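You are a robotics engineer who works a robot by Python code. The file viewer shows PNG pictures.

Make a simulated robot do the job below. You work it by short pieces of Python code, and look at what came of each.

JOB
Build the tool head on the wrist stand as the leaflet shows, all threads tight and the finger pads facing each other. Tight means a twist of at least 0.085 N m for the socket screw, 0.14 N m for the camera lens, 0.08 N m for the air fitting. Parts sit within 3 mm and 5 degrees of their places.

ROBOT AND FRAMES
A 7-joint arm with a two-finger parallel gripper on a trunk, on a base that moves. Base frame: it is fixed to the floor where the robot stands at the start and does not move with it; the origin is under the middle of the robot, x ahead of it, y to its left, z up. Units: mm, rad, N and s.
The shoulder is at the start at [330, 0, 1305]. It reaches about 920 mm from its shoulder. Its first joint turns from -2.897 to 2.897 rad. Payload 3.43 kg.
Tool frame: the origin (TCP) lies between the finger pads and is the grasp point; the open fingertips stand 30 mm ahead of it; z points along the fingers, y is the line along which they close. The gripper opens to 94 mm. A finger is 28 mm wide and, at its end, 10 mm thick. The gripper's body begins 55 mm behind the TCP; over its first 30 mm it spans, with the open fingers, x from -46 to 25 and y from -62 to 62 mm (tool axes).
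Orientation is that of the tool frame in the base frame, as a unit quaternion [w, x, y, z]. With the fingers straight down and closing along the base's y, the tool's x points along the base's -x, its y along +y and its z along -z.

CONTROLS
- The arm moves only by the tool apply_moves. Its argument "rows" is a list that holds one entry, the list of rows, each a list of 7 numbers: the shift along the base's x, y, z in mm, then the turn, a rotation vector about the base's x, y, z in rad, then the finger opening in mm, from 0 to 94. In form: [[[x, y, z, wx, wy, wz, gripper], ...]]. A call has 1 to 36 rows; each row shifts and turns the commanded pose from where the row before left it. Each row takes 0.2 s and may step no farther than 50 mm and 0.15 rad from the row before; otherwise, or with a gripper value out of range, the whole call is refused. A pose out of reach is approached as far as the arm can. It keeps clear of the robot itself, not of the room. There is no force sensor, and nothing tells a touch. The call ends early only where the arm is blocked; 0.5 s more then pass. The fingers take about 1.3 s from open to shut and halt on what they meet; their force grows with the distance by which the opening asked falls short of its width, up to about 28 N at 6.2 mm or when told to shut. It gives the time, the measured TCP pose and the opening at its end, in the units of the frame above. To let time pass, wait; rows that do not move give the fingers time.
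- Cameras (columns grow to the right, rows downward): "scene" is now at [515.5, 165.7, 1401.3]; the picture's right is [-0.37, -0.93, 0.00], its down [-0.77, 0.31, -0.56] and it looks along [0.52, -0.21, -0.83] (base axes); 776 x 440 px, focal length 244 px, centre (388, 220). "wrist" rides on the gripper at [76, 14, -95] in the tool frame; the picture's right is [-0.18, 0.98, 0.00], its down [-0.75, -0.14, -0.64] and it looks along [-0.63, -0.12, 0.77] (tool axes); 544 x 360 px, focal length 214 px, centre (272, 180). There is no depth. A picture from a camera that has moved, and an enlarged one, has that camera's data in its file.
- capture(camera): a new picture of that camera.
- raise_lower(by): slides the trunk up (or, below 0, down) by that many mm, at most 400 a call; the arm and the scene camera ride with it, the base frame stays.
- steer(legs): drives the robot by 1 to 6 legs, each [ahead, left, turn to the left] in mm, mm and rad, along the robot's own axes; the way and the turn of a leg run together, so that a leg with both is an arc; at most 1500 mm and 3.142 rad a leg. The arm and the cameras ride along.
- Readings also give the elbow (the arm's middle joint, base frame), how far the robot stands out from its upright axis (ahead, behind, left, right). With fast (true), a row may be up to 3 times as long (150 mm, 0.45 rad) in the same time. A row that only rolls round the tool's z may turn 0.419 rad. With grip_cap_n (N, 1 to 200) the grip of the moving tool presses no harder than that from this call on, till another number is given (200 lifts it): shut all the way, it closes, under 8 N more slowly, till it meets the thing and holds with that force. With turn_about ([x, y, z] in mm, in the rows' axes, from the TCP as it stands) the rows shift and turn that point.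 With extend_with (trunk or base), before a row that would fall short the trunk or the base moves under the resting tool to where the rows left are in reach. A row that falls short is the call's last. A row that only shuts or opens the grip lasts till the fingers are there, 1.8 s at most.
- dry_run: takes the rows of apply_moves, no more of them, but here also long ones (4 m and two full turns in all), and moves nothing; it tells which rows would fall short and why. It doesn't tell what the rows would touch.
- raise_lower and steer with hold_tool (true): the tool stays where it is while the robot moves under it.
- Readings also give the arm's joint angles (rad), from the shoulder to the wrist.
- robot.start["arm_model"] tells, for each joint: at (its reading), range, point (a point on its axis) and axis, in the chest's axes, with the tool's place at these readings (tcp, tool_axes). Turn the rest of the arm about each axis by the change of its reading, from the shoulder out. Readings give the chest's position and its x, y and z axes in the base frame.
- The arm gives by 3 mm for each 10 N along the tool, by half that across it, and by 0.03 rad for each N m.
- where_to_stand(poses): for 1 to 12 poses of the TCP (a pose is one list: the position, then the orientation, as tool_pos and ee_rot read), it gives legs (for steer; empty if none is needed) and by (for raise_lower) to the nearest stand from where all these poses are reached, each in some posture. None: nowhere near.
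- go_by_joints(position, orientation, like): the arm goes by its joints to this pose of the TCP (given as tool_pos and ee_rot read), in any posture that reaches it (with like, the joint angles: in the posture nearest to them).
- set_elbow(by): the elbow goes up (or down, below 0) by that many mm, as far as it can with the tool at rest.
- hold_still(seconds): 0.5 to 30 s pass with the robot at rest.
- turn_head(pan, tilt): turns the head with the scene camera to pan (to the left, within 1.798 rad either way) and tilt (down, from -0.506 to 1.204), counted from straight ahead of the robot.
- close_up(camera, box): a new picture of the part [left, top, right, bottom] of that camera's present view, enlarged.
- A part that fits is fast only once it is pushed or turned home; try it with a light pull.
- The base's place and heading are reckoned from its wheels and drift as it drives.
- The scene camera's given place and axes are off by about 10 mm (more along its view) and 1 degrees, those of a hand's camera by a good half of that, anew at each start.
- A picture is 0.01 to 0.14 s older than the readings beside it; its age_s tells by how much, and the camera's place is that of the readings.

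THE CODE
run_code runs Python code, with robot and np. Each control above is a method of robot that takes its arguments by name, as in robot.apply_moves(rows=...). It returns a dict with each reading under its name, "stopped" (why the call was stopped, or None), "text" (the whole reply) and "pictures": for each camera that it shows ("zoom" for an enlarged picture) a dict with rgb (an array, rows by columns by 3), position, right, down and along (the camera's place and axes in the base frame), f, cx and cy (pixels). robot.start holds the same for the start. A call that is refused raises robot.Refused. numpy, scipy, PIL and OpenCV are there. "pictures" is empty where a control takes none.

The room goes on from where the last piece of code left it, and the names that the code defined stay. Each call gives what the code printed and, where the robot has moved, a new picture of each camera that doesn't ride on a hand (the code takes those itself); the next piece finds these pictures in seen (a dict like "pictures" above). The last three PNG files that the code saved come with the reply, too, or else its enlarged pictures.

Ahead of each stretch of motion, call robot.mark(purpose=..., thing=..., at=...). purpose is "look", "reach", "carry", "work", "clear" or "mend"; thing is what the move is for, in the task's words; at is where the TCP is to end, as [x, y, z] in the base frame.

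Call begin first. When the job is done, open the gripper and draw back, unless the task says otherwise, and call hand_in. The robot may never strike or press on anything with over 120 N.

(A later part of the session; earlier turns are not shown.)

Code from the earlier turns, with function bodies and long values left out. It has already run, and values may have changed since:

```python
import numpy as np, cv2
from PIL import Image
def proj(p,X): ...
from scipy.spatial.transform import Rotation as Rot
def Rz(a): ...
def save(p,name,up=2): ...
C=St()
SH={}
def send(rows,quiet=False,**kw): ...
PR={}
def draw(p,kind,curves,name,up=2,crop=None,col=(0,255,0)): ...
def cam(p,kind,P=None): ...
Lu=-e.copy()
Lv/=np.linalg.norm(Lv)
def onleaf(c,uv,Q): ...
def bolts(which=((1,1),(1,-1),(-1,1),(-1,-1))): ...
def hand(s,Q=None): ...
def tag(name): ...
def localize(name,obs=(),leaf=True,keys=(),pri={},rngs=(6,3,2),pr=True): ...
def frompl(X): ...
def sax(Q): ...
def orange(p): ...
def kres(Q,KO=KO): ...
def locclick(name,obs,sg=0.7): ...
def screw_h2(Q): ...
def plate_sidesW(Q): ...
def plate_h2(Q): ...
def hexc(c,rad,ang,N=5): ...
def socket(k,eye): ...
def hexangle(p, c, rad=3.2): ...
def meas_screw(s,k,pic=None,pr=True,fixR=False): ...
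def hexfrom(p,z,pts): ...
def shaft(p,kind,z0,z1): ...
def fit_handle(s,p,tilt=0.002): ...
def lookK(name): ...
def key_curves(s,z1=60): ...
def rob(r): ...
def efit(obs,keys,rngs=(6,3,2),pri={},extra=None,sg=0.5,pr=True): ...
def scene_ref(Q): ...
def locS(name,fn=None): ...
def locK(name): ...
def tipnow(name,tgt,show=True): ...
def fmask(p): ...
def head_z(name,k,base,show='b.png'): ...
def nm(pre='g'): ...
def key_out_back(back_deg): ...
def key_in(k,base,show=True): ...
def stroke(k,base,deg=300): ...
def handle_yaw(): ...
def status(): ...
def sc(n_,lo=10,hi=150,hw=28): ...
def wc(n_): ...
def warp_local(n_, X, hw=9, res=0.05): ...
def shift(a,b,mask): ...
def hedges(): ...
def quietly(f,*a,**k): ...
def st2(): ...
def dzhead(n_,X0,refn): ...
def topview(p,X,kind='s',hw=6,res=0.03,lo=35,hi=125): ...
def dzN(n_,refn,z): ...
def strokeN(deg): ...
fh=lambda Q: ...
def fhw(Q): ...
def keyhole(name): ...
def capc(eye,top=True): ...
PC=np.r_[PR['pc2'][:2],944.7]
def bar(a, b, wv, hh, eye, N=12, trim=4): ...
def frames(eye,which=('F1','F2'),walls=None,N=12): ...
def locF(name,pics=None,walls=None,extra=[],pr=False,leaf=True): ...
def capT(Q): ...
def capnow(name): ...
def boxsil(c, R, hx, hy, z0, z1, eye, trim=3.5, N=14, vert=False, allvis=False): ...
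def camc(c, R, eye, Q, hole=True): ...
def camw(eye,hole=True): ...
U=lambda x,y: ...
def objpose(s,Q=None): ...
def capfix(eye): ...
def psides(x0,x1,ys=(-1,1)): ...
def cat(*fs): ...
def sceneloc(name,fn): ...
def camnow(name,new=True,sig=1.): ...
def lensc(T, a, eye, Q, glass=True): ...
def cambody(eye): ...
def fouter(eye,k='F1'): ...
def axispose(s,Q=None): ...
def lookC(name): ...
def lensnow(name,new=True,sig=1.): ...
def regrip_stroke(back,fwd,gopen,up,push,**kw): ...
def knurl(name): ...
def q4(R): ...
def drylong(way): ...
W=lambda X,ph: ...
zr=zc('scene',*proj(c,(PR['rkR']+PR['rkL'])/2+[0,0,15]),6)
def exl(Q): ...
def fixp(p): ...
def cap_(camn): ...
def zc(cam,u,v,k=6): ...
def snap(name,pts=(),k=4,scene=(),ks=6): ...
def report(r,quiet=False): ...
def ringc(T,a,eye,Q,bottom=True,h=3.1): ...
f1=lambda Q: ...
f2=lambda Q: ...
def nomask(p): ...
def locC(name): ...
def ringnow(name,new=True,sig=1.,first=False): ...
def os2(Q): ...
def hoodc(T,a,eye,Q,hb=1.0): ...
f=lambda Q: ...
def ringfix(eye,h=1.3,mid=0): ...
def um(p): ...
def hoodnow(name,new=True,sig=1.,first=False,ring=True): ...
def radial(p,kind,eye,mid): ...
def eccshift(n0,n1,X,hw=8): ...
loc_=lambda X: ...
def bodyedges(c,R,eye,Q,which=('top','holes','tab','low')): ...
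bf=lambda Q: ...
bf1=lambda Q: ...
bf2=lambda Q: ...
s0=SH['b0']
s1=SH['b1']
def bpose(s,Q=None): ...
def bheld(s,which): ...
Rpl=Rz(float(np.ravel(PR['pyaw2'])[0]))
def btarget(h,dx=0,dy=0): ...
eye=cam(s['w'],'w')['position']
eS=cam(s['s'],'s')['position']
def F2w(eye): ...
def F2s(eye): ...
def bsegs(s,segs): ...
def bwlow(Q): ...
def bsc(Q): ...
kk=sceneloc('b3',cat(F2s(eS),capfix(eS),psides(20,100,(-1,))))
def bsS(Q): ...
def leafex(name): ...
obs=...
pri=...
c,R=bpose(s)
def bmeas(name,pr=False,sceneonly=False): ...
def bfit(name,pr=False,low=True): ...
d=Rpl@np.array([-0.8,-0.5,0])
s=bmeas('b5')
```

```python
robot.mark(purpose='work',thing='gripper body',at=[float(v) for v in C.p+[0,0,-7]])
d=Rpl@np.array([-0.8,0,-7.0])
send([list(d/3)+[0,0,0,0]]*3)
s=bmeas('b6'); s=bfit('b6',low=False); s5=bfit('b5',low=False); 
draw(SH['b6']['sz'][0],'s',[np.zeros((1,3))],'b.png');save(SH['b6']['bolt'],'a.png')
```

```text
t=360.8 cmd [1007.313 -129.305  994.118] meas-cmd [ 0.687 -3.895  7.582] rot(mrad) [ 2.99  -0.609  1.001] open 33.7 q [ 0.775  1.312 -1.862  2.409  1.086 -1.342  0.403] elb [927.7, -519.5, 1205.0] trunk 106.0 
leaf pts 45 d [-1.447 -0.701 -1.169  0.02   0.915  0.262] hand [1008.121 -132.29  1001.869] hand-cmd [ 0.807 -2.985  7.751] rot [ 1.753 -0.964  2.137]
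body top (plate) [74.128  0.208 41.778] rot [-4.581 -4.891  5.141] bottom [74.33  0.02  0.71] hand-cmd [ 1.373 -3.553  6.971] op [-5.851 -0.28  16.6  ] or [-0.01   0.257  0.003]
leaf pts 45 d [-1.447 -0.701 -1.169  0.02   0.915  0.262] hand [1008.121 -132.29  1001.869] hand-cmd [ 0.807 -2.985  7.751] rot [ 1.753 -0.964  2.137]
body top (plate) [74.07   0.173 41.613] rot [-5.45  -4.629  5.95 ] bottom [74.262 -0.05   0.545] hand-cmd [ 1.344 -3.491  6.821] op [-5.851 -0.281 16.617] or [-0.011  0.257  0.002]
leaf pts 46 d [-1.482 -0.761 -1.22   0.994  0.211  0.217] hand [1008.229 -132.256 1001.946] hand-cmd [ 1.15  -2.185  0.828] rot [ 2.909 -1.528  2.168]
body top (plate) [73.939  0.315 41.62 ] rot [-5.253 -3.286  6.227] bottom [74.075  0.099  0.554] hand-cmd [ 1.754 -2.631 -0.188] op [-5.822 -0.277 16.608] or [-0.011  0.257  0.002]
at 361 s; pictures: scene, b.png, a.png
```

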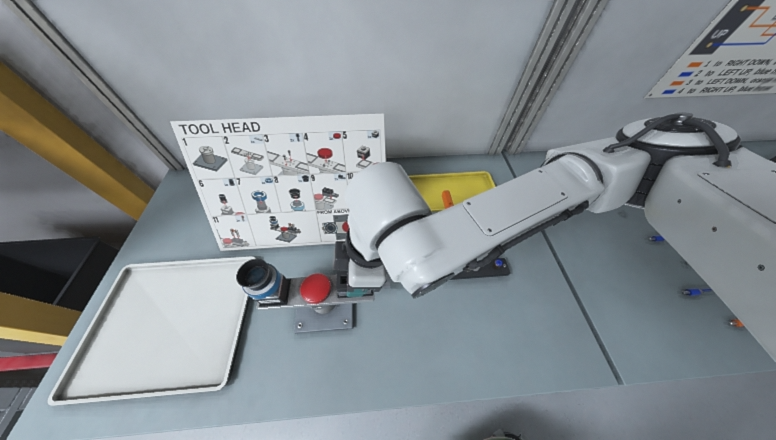

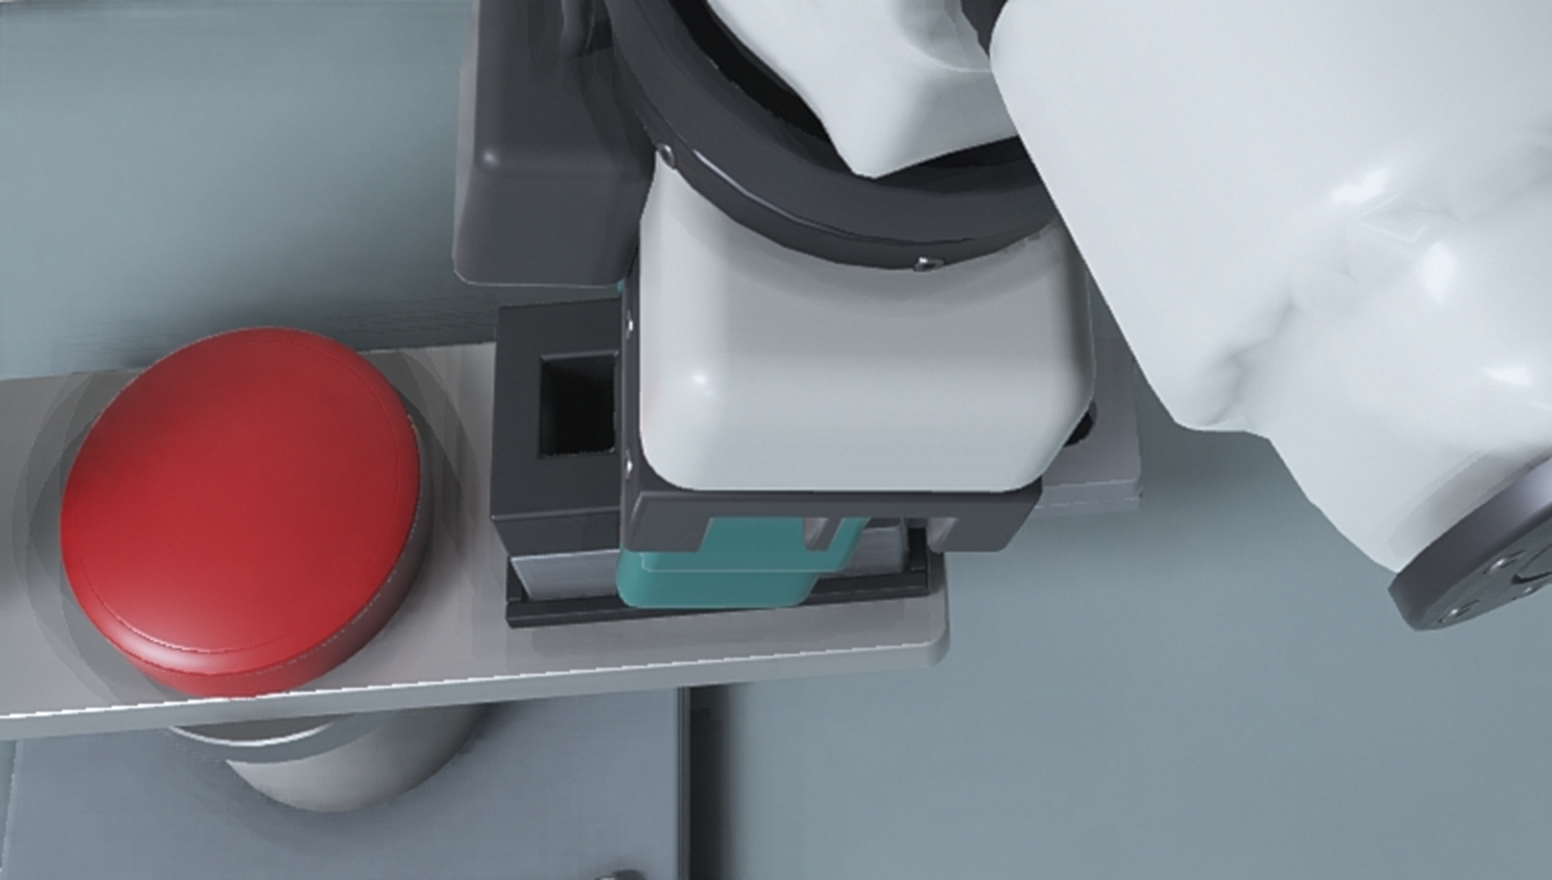

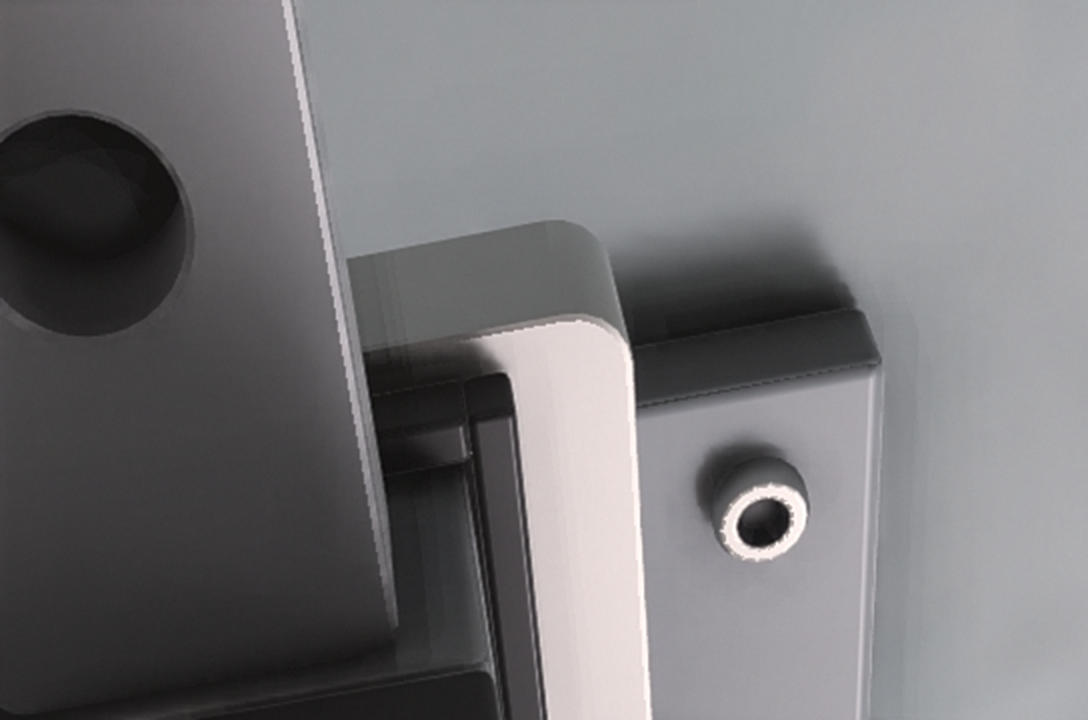

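```python
d=Rpl@np.array([-0.3,0,-2.8])
send([list(d)+[0,0,0,0]])
s=bmeas('b7')
c7=bpose(s)[0]
```

```text
t=361.2 cmd [1007.401 -129.018  991.318] meas-cmd [ 0.499 -4.182 10.282] rot(mrad) [ 4.32  -2.406  2.038] open 33.8 q [ 0.777  1.311 -1.862  2.409  1.082 -1.342  0.403] elb [927.7, -519.5, 1205.0] trunk 106.0 
leaf pts 47 d [ 0.095  0.359 -0.029 -0.418 -0.92   0.917] hand [1007.974 -132.371 1001.504] hand-cmd [ 0.573 -3.353 10.186] rot [ 2.626 -3.683  1.914]
body top (plate) [74.099  0.21  41.768] rot [-5.884 -4.626  5.731] bottom [74.291 -0.031  0.702] hand-cmd [ 1.256 -3.821  9.711] op [-5.858 -0.299 16.567] or [-0.012  0.258  0.002]
at 361 s; pictures: scene, a.png, b.png
```

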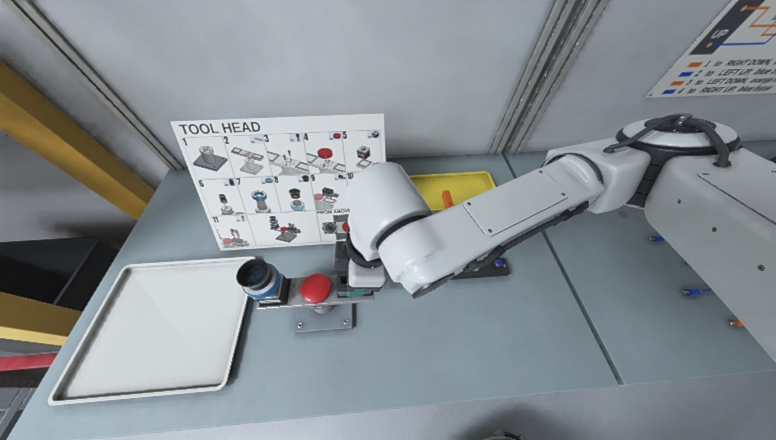

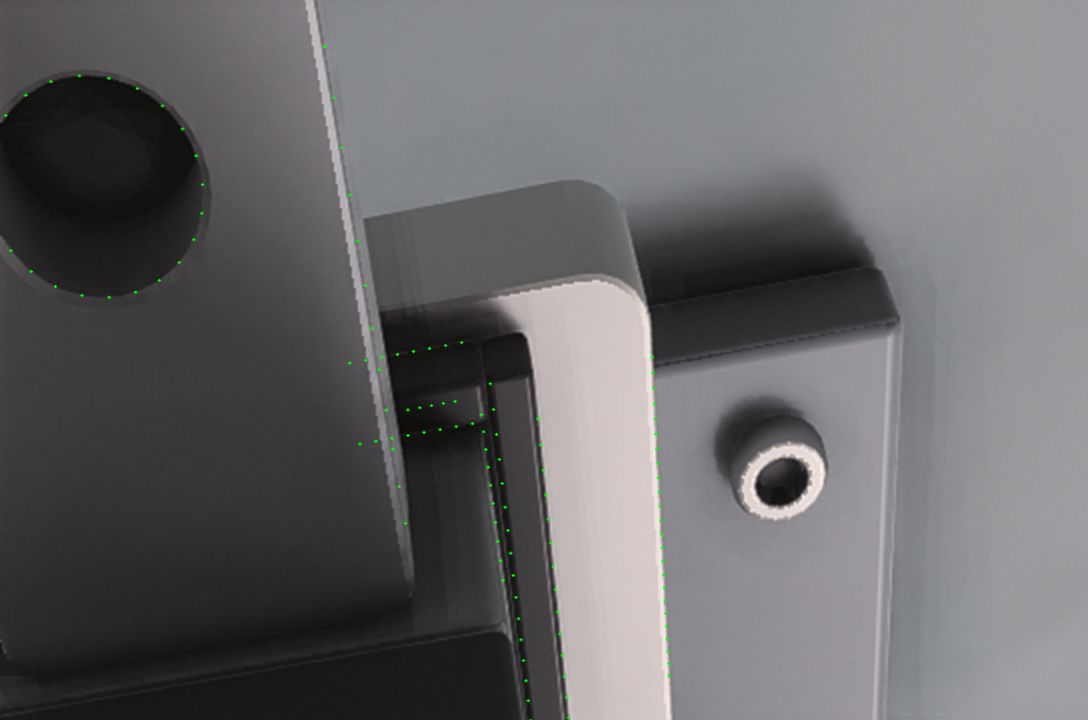

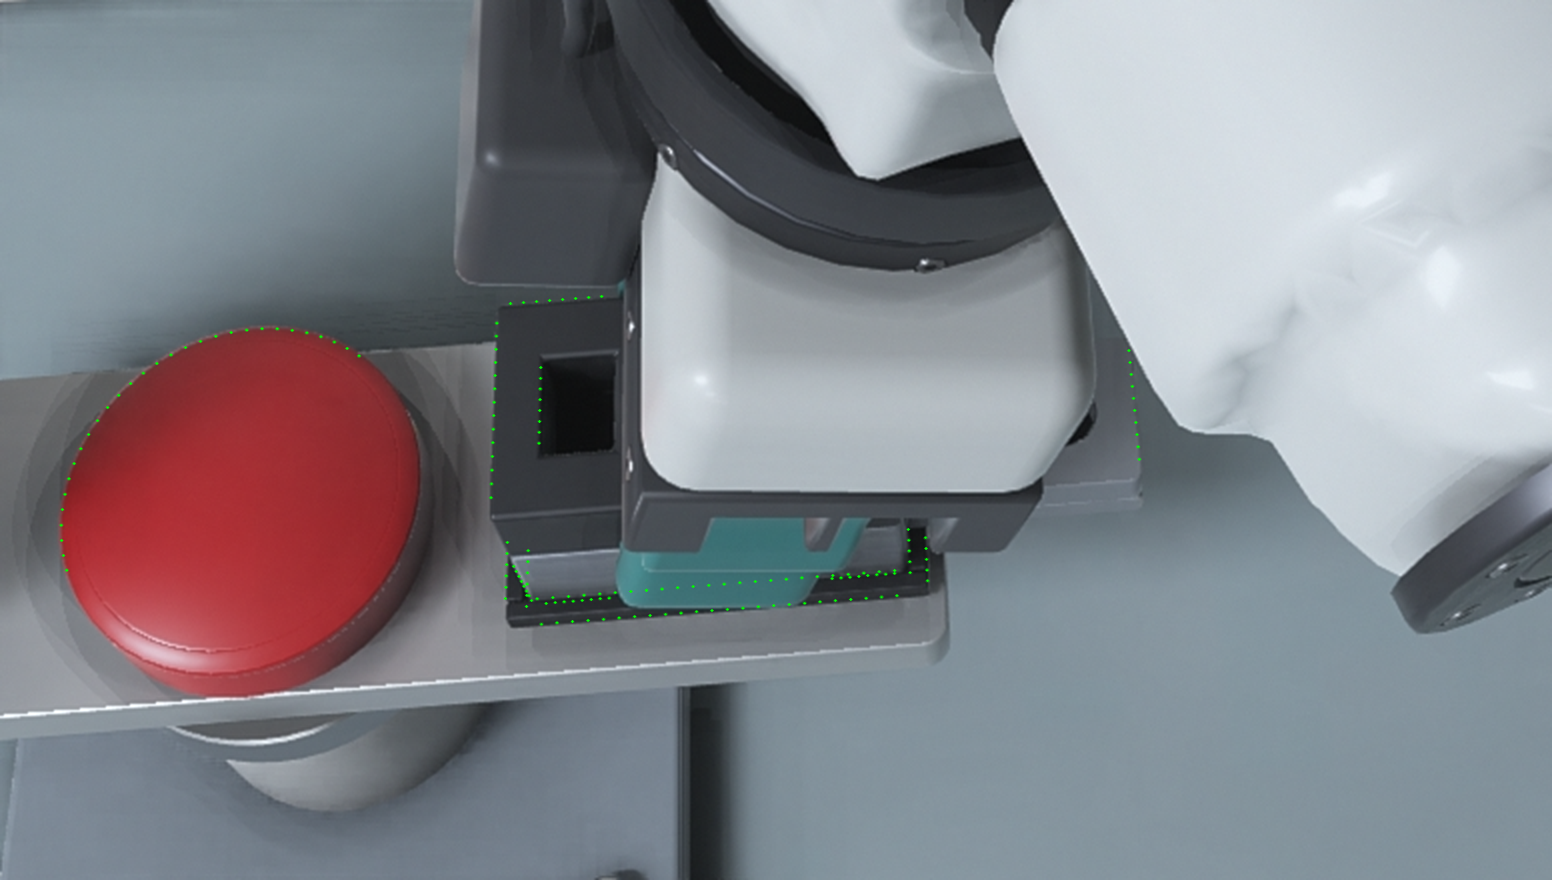

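```python
PN=SH['b5']['cp']+np.array([0,0,1.65])
d=PN+[0,0,2.3]-C.p
send([list(d*.45)+[0,0,0,0],list(d*.35)+[0,0,0,0],list(d*.2)+[0,0,0,0]])
s=bmeas('b8')
```

```text
t=362.0 cmd [1007.079 -130.07  1005.068] meas-cmd [ 0.921 -3.13  -3.768] rot(mrad) [ 7.15  -2.471 -0.683] open 33.6 q [ 0.778  1.326 -1.861  2.417  1.091 -1.333  0.412] elb [928.6, -520.5, 1207.7] trunk 106.0 
leaf pts 47 d [ 0.011  0.256 -0.108  0.428 -0.954  0.724] hand [1007.981 -132.382 1001.296] hand-cmd [ 0.902 -2.311 -3.772] rot [ 5.806 -3.552  0.808]
body top (plate) [74.142  0.233 41.805] rot [-5.369 -4.432  5.834] bottom [74.323  0.013  0.739] hand-cmd [ 1.596 -2.83  -4.378] op [-5.91  -0.289 16.222] or [-0.011  0.261  0.001]
at 362 s; pictures: scene, a.png, b.png
```

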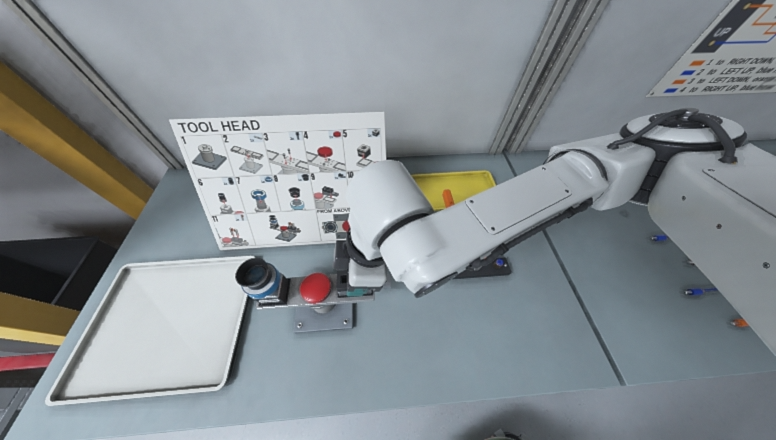

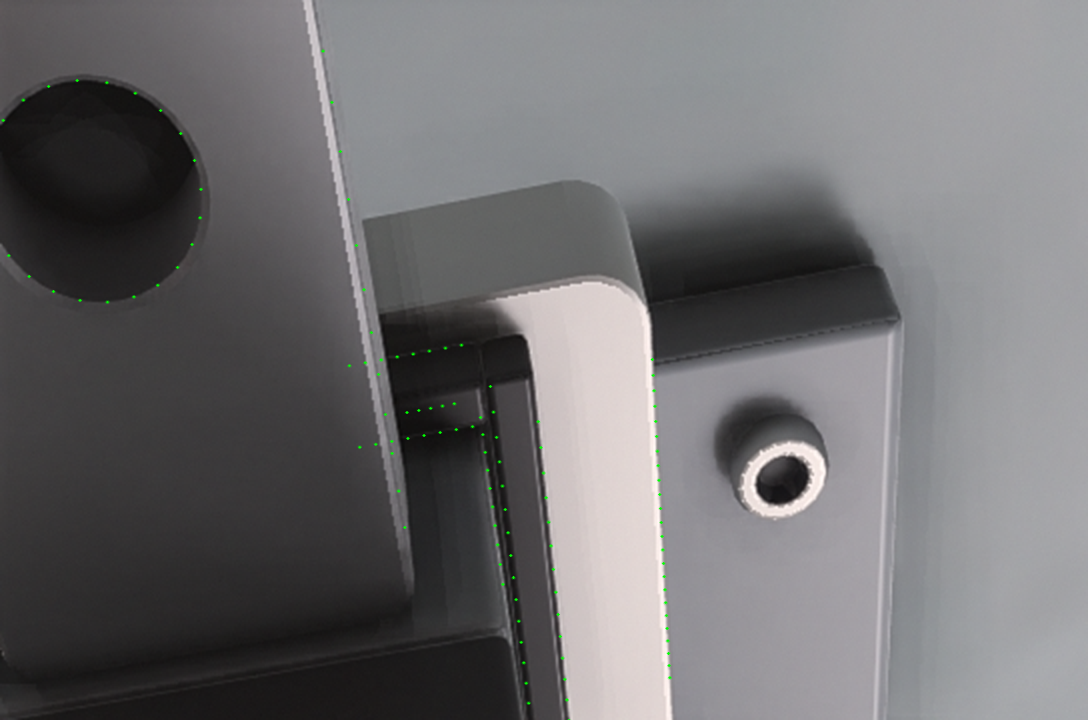

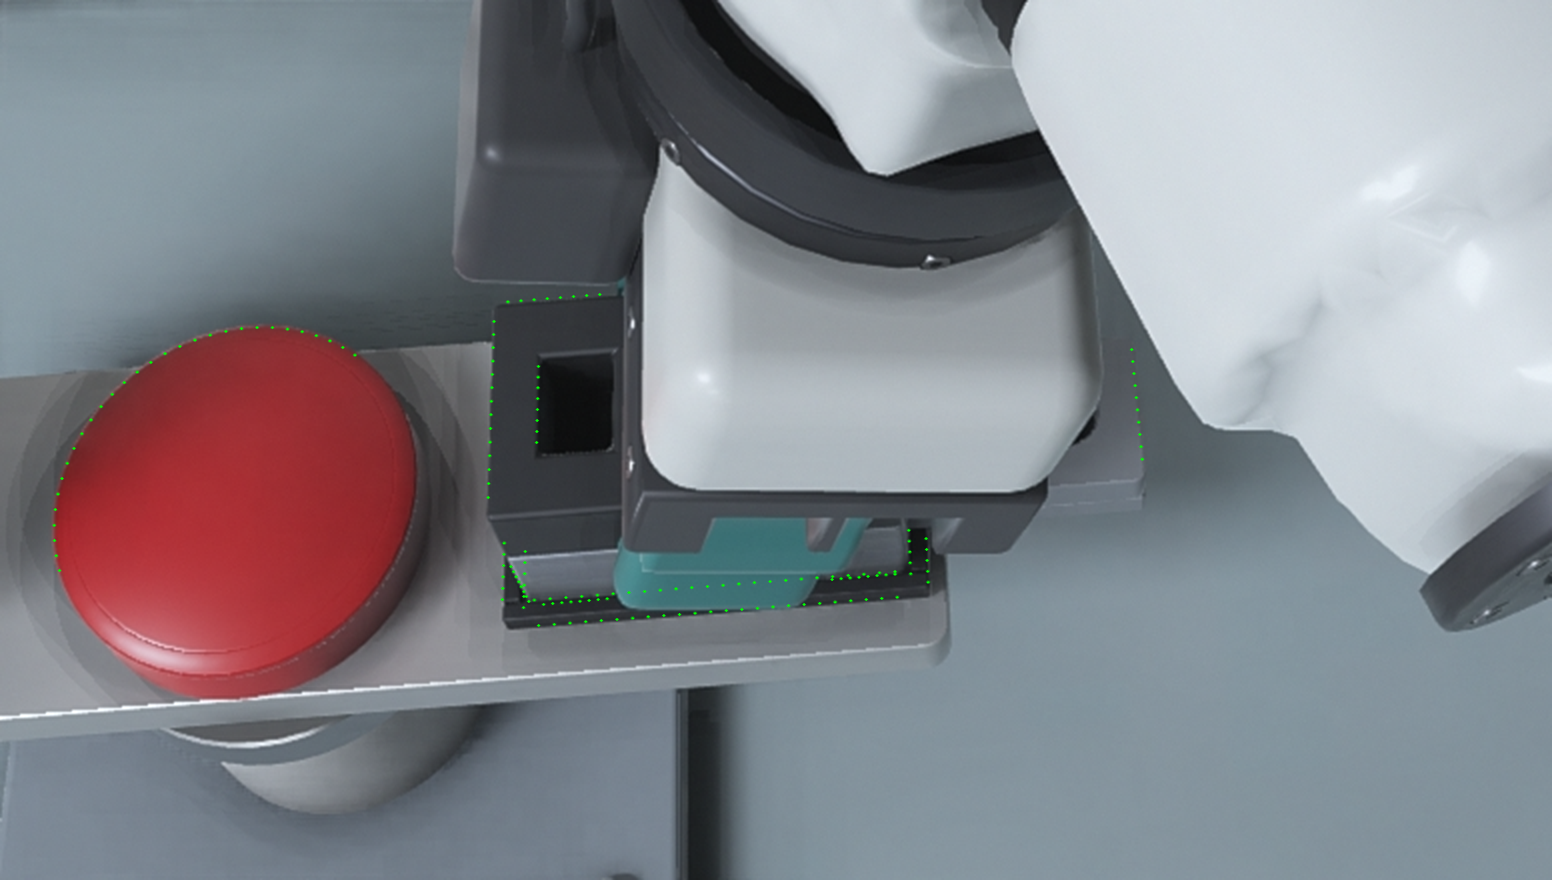

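```python
for k in ('b3','b4','b5','b6','b7','b8'):
    s=SH[k];print(k,np.round(s['cp'],1),'scene pos',np.round(s['s']['position'],1),'ds',np.round(PR['ds_'+k],2),'hand-cmd',np.round(hand(s)[0]-s['cp'],2))
print(C.r['text'])
print([k for k in SH])
```

```text
b3 [1008.1 -134.3 1016.6] scene pos [ 833.4 -128.7 1408.1] ds [ 0.2  -0.04 -0.28 -0.7   0.23  1.49] hand-cmd [ 1.24 -1.76 -1.6 ]
b4 [1007.3 -131.  1009.1] scene pos [ 833.4 -128.7 1408.1] ds [ 0.17 -0.07 -0.25 -0.7   0.21  1.49] hand-cmd [ 1.5  -2.57 -1.67]
b5 [1007.1 -130.1 1001.1] scene pos [ 833.2 -128.8 1408.2] ds [ 0.09 -0.08 -0.15 -0.44  0.34  1.03] hand-cmd [ 1.75 -2.63 -0.19]
b6 [1007.3 -129.3  994.1] scene pos [ 832.6 -129.1 1408.7] ds [ 0.12 -0.11 -0.2  -0.46  0.25  0.97] hand-cmd [ 1.34 -3.49  6.82]
b7 [1007.4 -129.   991.3] scene pos [ 832.4 -129.1 1408.7] ds [ 0.01 -0.11 -0.04 -0.24  0.43  0.69] hand-cmd [ 1.26 -3.82  9.71]
b8 [1007.1 -130.1 1005.1] scene pos [ 833.6 -128.5 1404.9] ds [-0.02 -0.11  0.   -0.28  0.48  0.74] hand-cmd [ 1.6  -2.83 -4.38]
clock: 362.0
tool_pos: [1009.1, -134.4, 1001.3]
ee_rot: [0.104, -0.59, 0.797, 0.075]
opening: 33.6
joint angles: [0.778, 1.326, -1.861, 2.417, 1.091, -1.333, 0.412]
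elbow: [928.6, -520.5, 1207.7]
joints allow a turn about the tool's z of: [2.967, -3.84]
trunk travel left (down, up): [-504.0, 106.0]
robot x, y, heading: [319.7, -292.2, -0.0]
stands out: [739.0, 449.0, 344.0, 342.0]
chest position: [648.4, -296.2, 1308.6]
chest axes: [[1.0, 0.0001, -0.0004], [-0.0001, 1.0, -0.0001], [0.0004, 0.0001, 1.0]]
head pan, tilt: [-0.382, 0.983]
['a0', 'a1', 'a2', 'a3', 'a4', 'b0', 'b1', 'b2', 'b3', 'c0', 'c1', 'c2', 'c3', 'c4', 'c5', 'c6', 'c7', 'c8', 'c9', 'd0', 'e0', 'e1', 'e2', 'e3', 'e4', 'e5', 'e6', 'f0', 'f1', 'f2', 'f3', 'g0', 'g1', 'g2', 'g3', 'g4', 'g5', 'g6', 'g7', 'g8', 'g9', 'g10', 'g11', 'g12', 'g13', 'g14', 'g15', 'g16', 'g17', 'g18', 'g19', 'g20', 'g21', 'g22', 'g23', 'g24', 'g25', 'g26', 'g27', 'g28', 'g29', 'g30', 'g31', 'g32', 'g33', 'g34', 'g35', 'g36', 'g37', 'g38', 'g39', 'g40', 'g41', 'g42', 'g43', 'g44', 'g45', 'g46', 'g47', 'g48', 'g49', 'g50', 'g51', 'g52', 'g53', 'g54', 'g55', 'g56', 'g57', 'g58', 'g59', 'g60', 'g61', 'k1', 'k2', 'k3', 'tray1', 'm1', 'm2', 'm3', 'm4', 'm5', 'm6', 'm7', 'tray2', 'n1', 'n2', 'n3', 'n4', 'n5', 'n6', 'n7', 'n8', 'tray3', 'n9', 'o1', 'o2', 'o3', 'o4', 'o5', 'o6', 'o7', 'o8', 'o9', 'p0', 'q0', 'q1', 'q2', 'q3', 'q4', 'q5', 'q6', 'r1', 'r2', 'r3', 'r4', 'r5', 'r6', 'r7', 'r8', 'r9', 'r10', 'b4', 'b5', 'b6', 'b7', 'b8']
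at 362 s; pictures: none, as the robot has not moved
```

```python
r=robot.capture(camera='scene');print(r['text']);print({k:v for k,v in r['pictures']['scene'].items() if k!='rgb'})
print({k:v for k,v in SH['b8']['sz'][0].items() if k!='rgb' and not isinstance(v,np.ndarray) or k=='position'})
zs=[(k,round(float(SH[k]['s']['position'][2]),1),round(float(SH[k]['p'][2]-SH[k]['cp'][2]),1)) for k in SH if 's' in SH[k] and isinstance(SH[k]['s'],dict) and 'cp' in SH[k]]
print(zs[-62:])
```

```text
taken
{'position': array([ 834.7, -129.7, 1404.9]), 'right': array([-0.373, -0.928,  0.   ]), 'down': array([-0.772,  0.31 , -0.555]), 'along': array([ 0.515, -0.207, -0.832]), 'f': 243.6, 'cx': 388.0, 'cy': 220.0, 'age_s': 0.022}
{'position': array([ 833.6, -128.5, 1404.9]), 'f': 1461.9, 'cx': 554.5, 'cy': -153.6, 'age_s': 0.022, 'shot': 'ds_b8'}
[('g51', 1438.6, -0.2), ('g52', 1440.1, 0.0), ('g53', 1436.2, -0.3), ('g54', 1452.3, -2.6), ('g55', 1452.4, 0.1), ('g56', 1452.3, -1.6), ('g57', 1452.3, -1.5), ('g58', 1436.6, -0.3), ('g59', 1436.7, 0.3), ('g60', 1434.9, 0.4), ('g61', 1441.8, -0.8), ('k1', 1437.0, -1.4), ('k2', 1437.0, -1.0), ('k3', 1437.0, -0.8), ('m1', 1425.3, -2.2), ('m2', 1416.1, -1.6), ('m3', 1409.2, -1.9), ('m4', 1409.2, -0.5), ('m5', 1409.5, 2.5), ('m6', 1409.7, 7.0), ('m7', 1409.1, -4.3), ('n1', 1400.7, 0.3), ('n2', 1403.5, -1.3), ('n3', 1403.5, -0.5), ('n4', 1403.7, 0.9), ('n5', 1404.1, 5.9), ('n6', 1403.5, 0.0), ('n7', 1404.2, 9.6), ('n8', 1403.4, -0.8), ('n9', 1403.5, -1.6), ('o1', 1404.1, -0.3), ('o2', 1407.2, -1.4), ('o3', 1407.4, -0.4), ('o4', 1407.3, 1.1), ('o5', 1420.7, -0.1), ('o6', 1425.0, 0.3), ('o7', 1420.6, 0.6), ('o8', 1418.3, 0.0), ('o9', 1418.3, 0.1), ('p0', 1421.0, -0.2), ('q0', 1421.0, -0.5), ('q1', 1413.3, 1.6), ('q2', 1405.2, -0.2), ('q3', 1405.2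, 0.3), ('q4', 1405.4, 4.5), ('q5', 1405.6, 7.5), ('q6', 1405.9, 11.2), ('r1', 1405.7, -0.1), ('r2', 1405.7, -0.5), ('r3', 1406.9, -0.1), ('r4', 1406.9, -0.5), ('r5', 1406.8, 0.0), ('r6', 1407.1, 2.8), ('r7', 1407.4, 8.7), ('r8', 1406.8, 0.0), ('r9', 1406.7, -1.9), ('r10', 1406.8, -0.7), ('b4', 1408.1, 0.1), ('b5', 1408.2, 0.6), ('b6', 1408.7, 7.6), ('b7', 1408.7, 10.3), ('b8', 1404.9, -3.8)]
at 362 s; pictures: none, as the robot has not moved
```

```python
report(robot.hold_still(seconds=0.5)); print(C.r['chest position'])
s=bmeas('b9'); print(s['s']['position'])
```

```text
t=362.5 cmd [1007.079 -130.07  1005.068] meas-cmd [ 0.921 -3.13  -3.768] rot(mrad) [ 7.15  -2.471 -0.683] open 33.6 q [ 0.777  1.326 -1.862  2.416  1.089 -1.333  0.412] elb [925.2, -518.9, 1210.0] trunk 106.0 
[648.3, -296.3, 1309.0]
leaf pts 47 d [ 0.019  0.302 -0.123  0.357 -1.049  0.7  ] hand [1007.999 -132.355 1001.279] hand-cmd [ 0.919 -2.284 -3.789] rot [ 5.643 -3.692  0.782]
body top (plate) [74.138  0.25  41.859] rot [-6.665 -4.64   6.148] bottom [74.331 -0.024  0.793] hand-cmd [ 1.598 -2.839 -4.314] op [-5.924 -0.304 16.234] or [-0.012  0.261  0.001]
[ 833.6 -128.7 1405.3]
at 363 s; pictures: scene, a.png, b.png
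```

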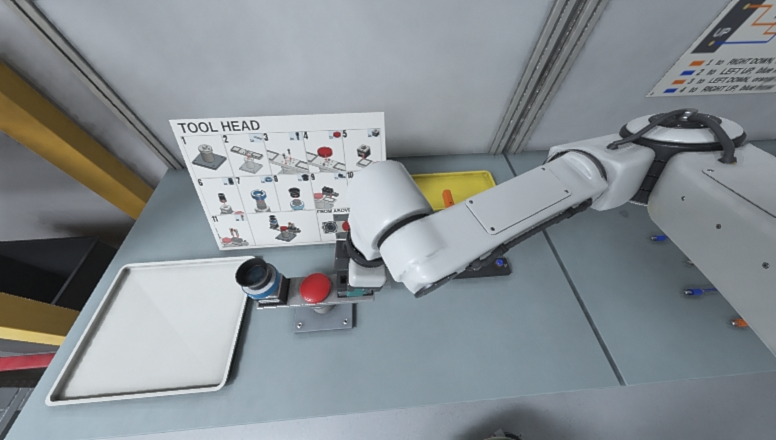

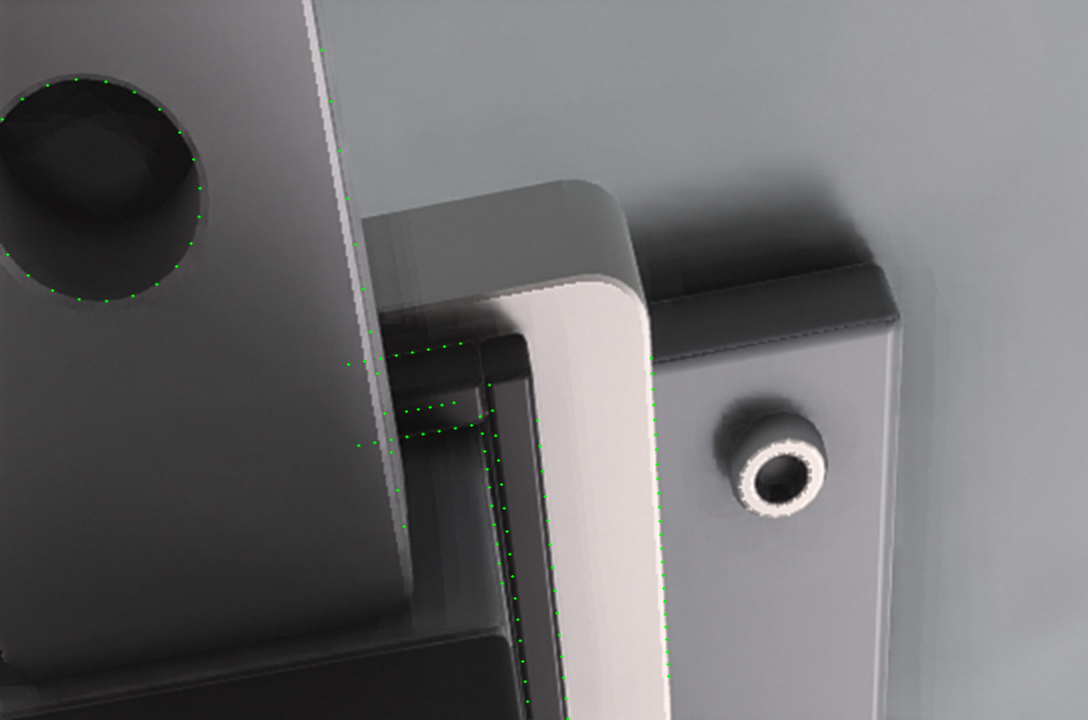

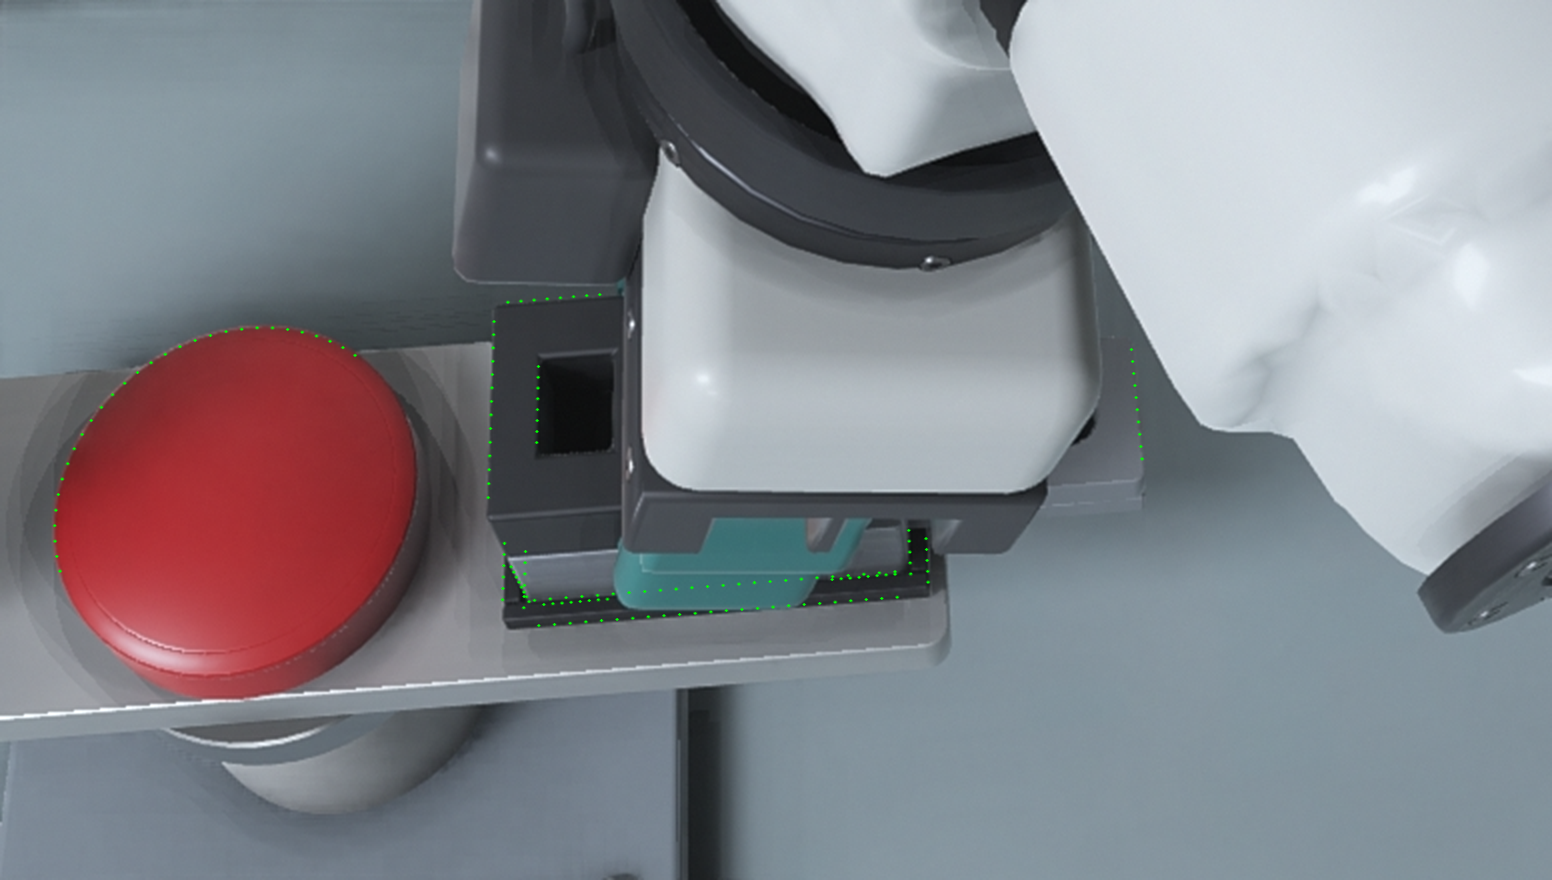

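```python
a=zc('scene',262,282,6);b=zc('scene',285,228,6);
save(a,'a.png');save(b,'b.png')
print([ (k,round(float(SH[k]['s']['position'][2]),1)) for k in ('b0','b1','b2','b3')])
im=SH['b0']['sz'][0]['rgb'][:190,:290]
Image.fromarray(im).resize((1450,950),Image.LANCZOS).save('c.png')
```

```text
[('b0', 1405.0), ('b1', 1405.0), ('b2', 1405.0), ('b3', 1408.1)]
at 363 s; pictures: a.png, b.png, c.png
```

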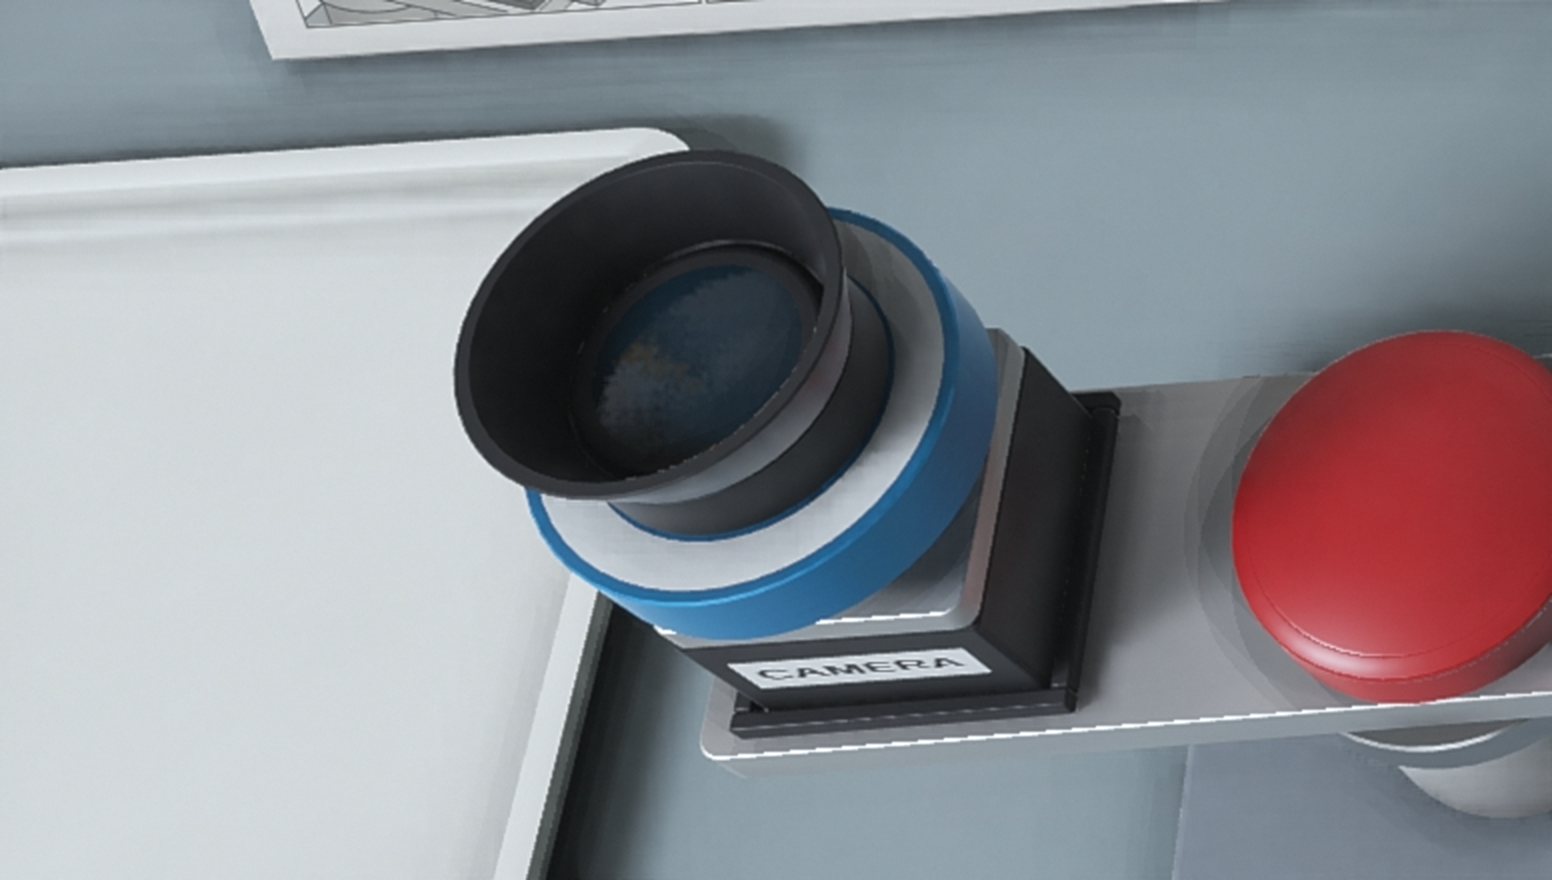

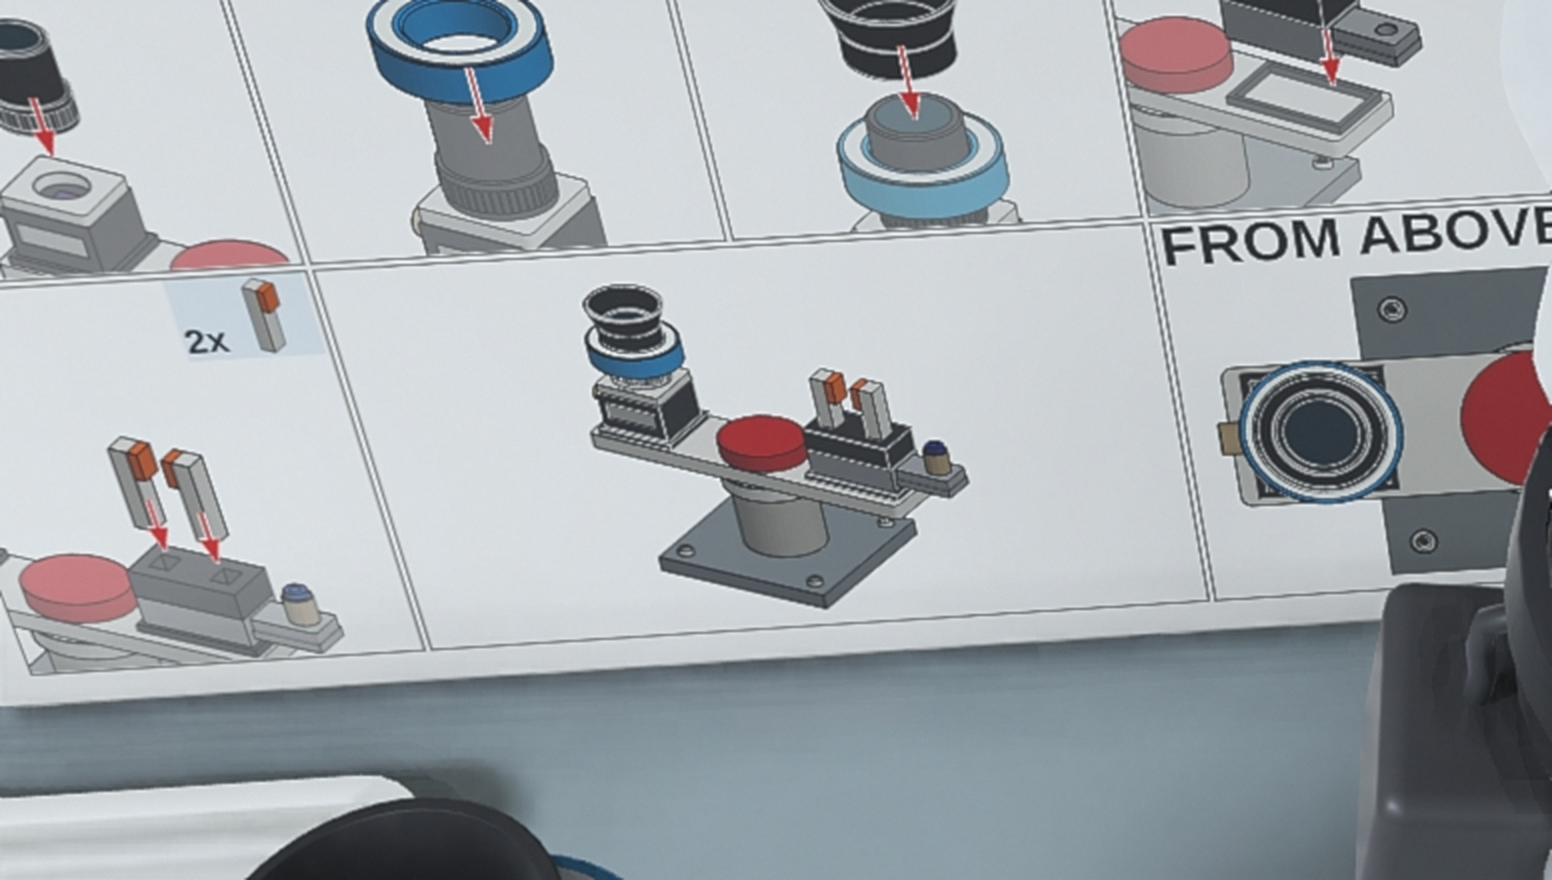

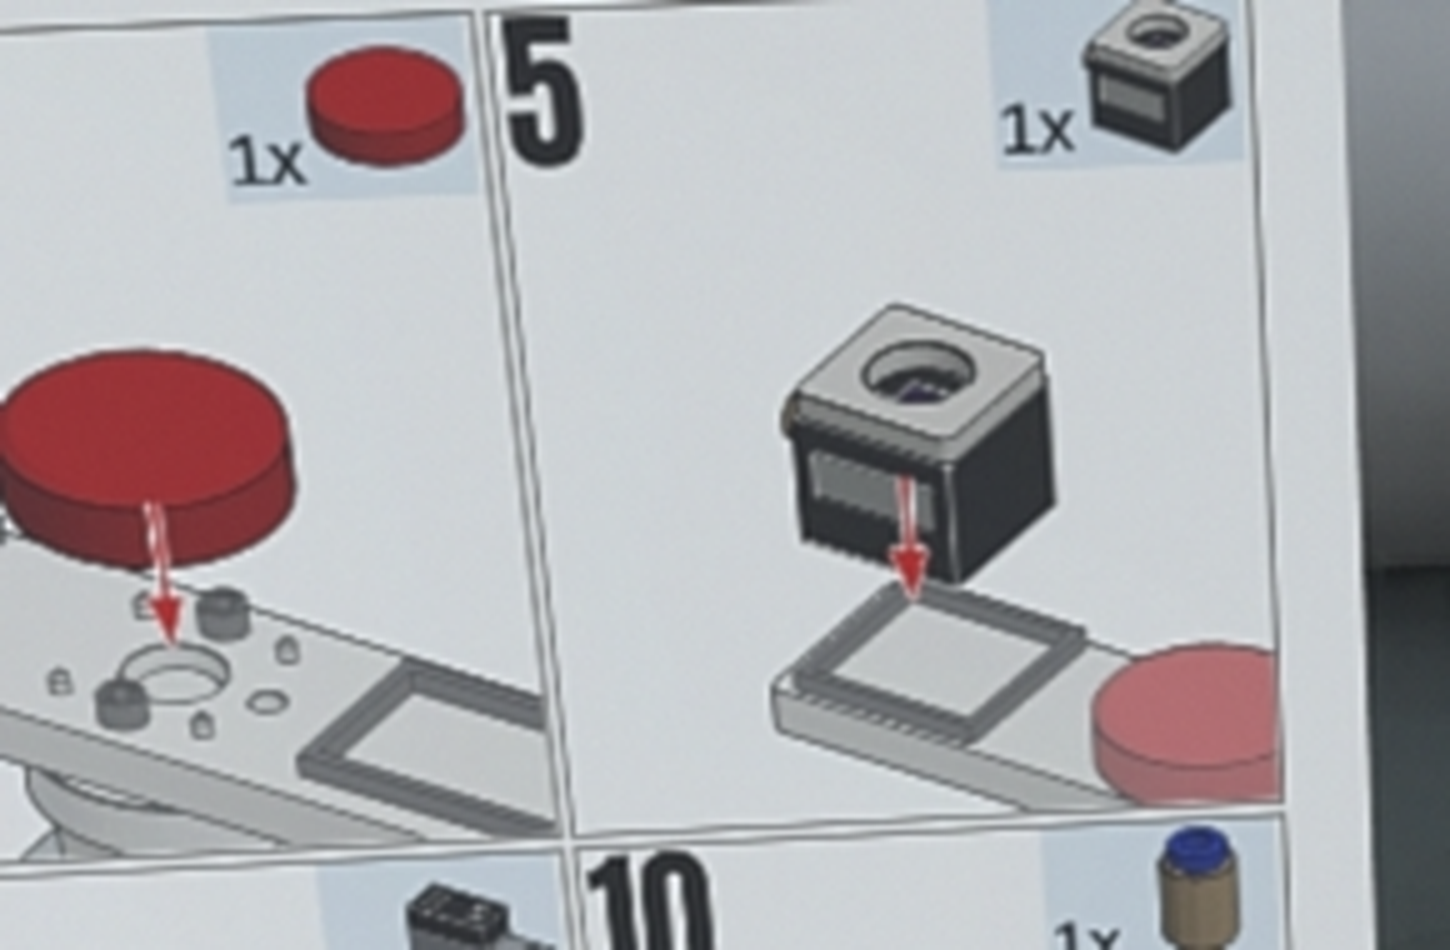

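```python
for k in ('n3','n4','n5','n6','n7','n8','n9','r5','r6','r7','r8','r9','r10'):
    s=SH[k];print(k,np.round(s['cp'],1),'meas z',round(s['p'][2],1),'g',s['g'], 'fit z',round(hand(s)[0][2],2))
print(np.round(PR['op'],2))
```

```text
n3 [1055.2   21.1 1008.4] meas z 1007.9 g 43.7 fit z 1006.69
n4 [1055.6   20.8  999.1] meas z 1000.0 g 43.7 fit z 999.93
n5 [1055.6   20.8  994.1] meas z 1000.0 g 43.7 fit z 999.93
n6 [1055.6   20.8 1006.4] meas z 1006.4 g 44.1 fit z 1004.23
n7 [1055.6   20.8  992.9] meas z 1002.5 g 43.9 fit z 1002.03
n8 [1055.6   20.8 1006.5] meas z 1005.7 g 43.7 fit z 1004.38
n9 [1055.6   21.1 1002. ] meas z 1000.4 g 59.9 fit z 999.91
r5 [1054.9   22.5 1075.4] meas z 1075.4 g 46.7 fit z 1074.95
r6 [1054.9   22.8 1062.4] meas z 1065.2 g 46.7 fit z 1064.41
r7 [1054.9   22.8 1055.9] meas z 1064.6 g 47.0 fit z 1063.79
r8 [1054.9   22.8 1064.2] meas z 1064.2 g 60.1 fit z 1063.38
r9 [1054.9   22.8 1067.4] meas z 1065.5 g 48.0 fit z 1064.74
r10 [1054.9   22.8 1063.4] meas z 1062.7 g 60.1 fit z 1062.16
[-5.92 -0.3  16.23]
at 363 s; pictures: none, as the robot has not moved
```

```python
cs=[bpose(SH[k]) for k in ('b9',)]
PR['B']=frompl([74.13,0.23,41.75]); PR['Byaw']=np.array([float(np.ravel(PR['pyaw2'])[0])+0.0058])
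print(PR['B'], PR['B']+Rz(PR['Byaw'][0])@[56,0,-20.3])
save(zr,'a.png')
print({k:np.round(v,1) for k,v in PR.items() if k.startswith(('fit','f1','f2','rk'))})
print(zr['position'],zr['f'],zr.get('shot'))
for k in ('c1','c2'): print(k,[ (kk,type(v).__name__) for kk,v in SH[k].items()])
```

```text
[1011.856 -123.568  986.491] [ 995.781 -177.211  966.191]
{'rkR': array([ 956. , -469.9,  874.4]), 'rkL': array([ 998.5, -332.3,  874.5]), 'fit_top': array([ 962.4, -448.9,  895.7]), 'f2_top': array([ 977.1, -401.1,  919.7]), 'f1_top': array([ 992. , -353.4,  919.5])}
[ 834.4 -130.2 1421. ] 1461.9 odo
c1 [('cp', 'ndarray'), ('cR', 'ndarray'), ('p', 'ndarray'), ('R', 'ndarray'), ('g', 'float'), ('w', 'dict'), ('s', 'dict'), ('z', 'list'), ('sz', 'list'), ('rack', 'dict'), ('rackL', 'dict'), ('rackR', 'dict'), ('scr', 'dict'), ('sr', 'dict'), ('splate', 'dict'), ('leaf', 'dict'), ('LM', 'list')]
c2 [('cp', 'ndarray'), ('cR', 'ndarray'), ('p', 'ndarray'), ('R', 'ndarray'), ('g', 'float'), ('w', 'dict'), ('s', 'dict'), ('z', 'list'), ('sz', 'list'), ('rack', 'dict'), ('fit', 'dict'), ('ring', 'dict'), ('hood', 'dict'), ('f1', 'dict')]
at 363 s; pictures: a.png
```

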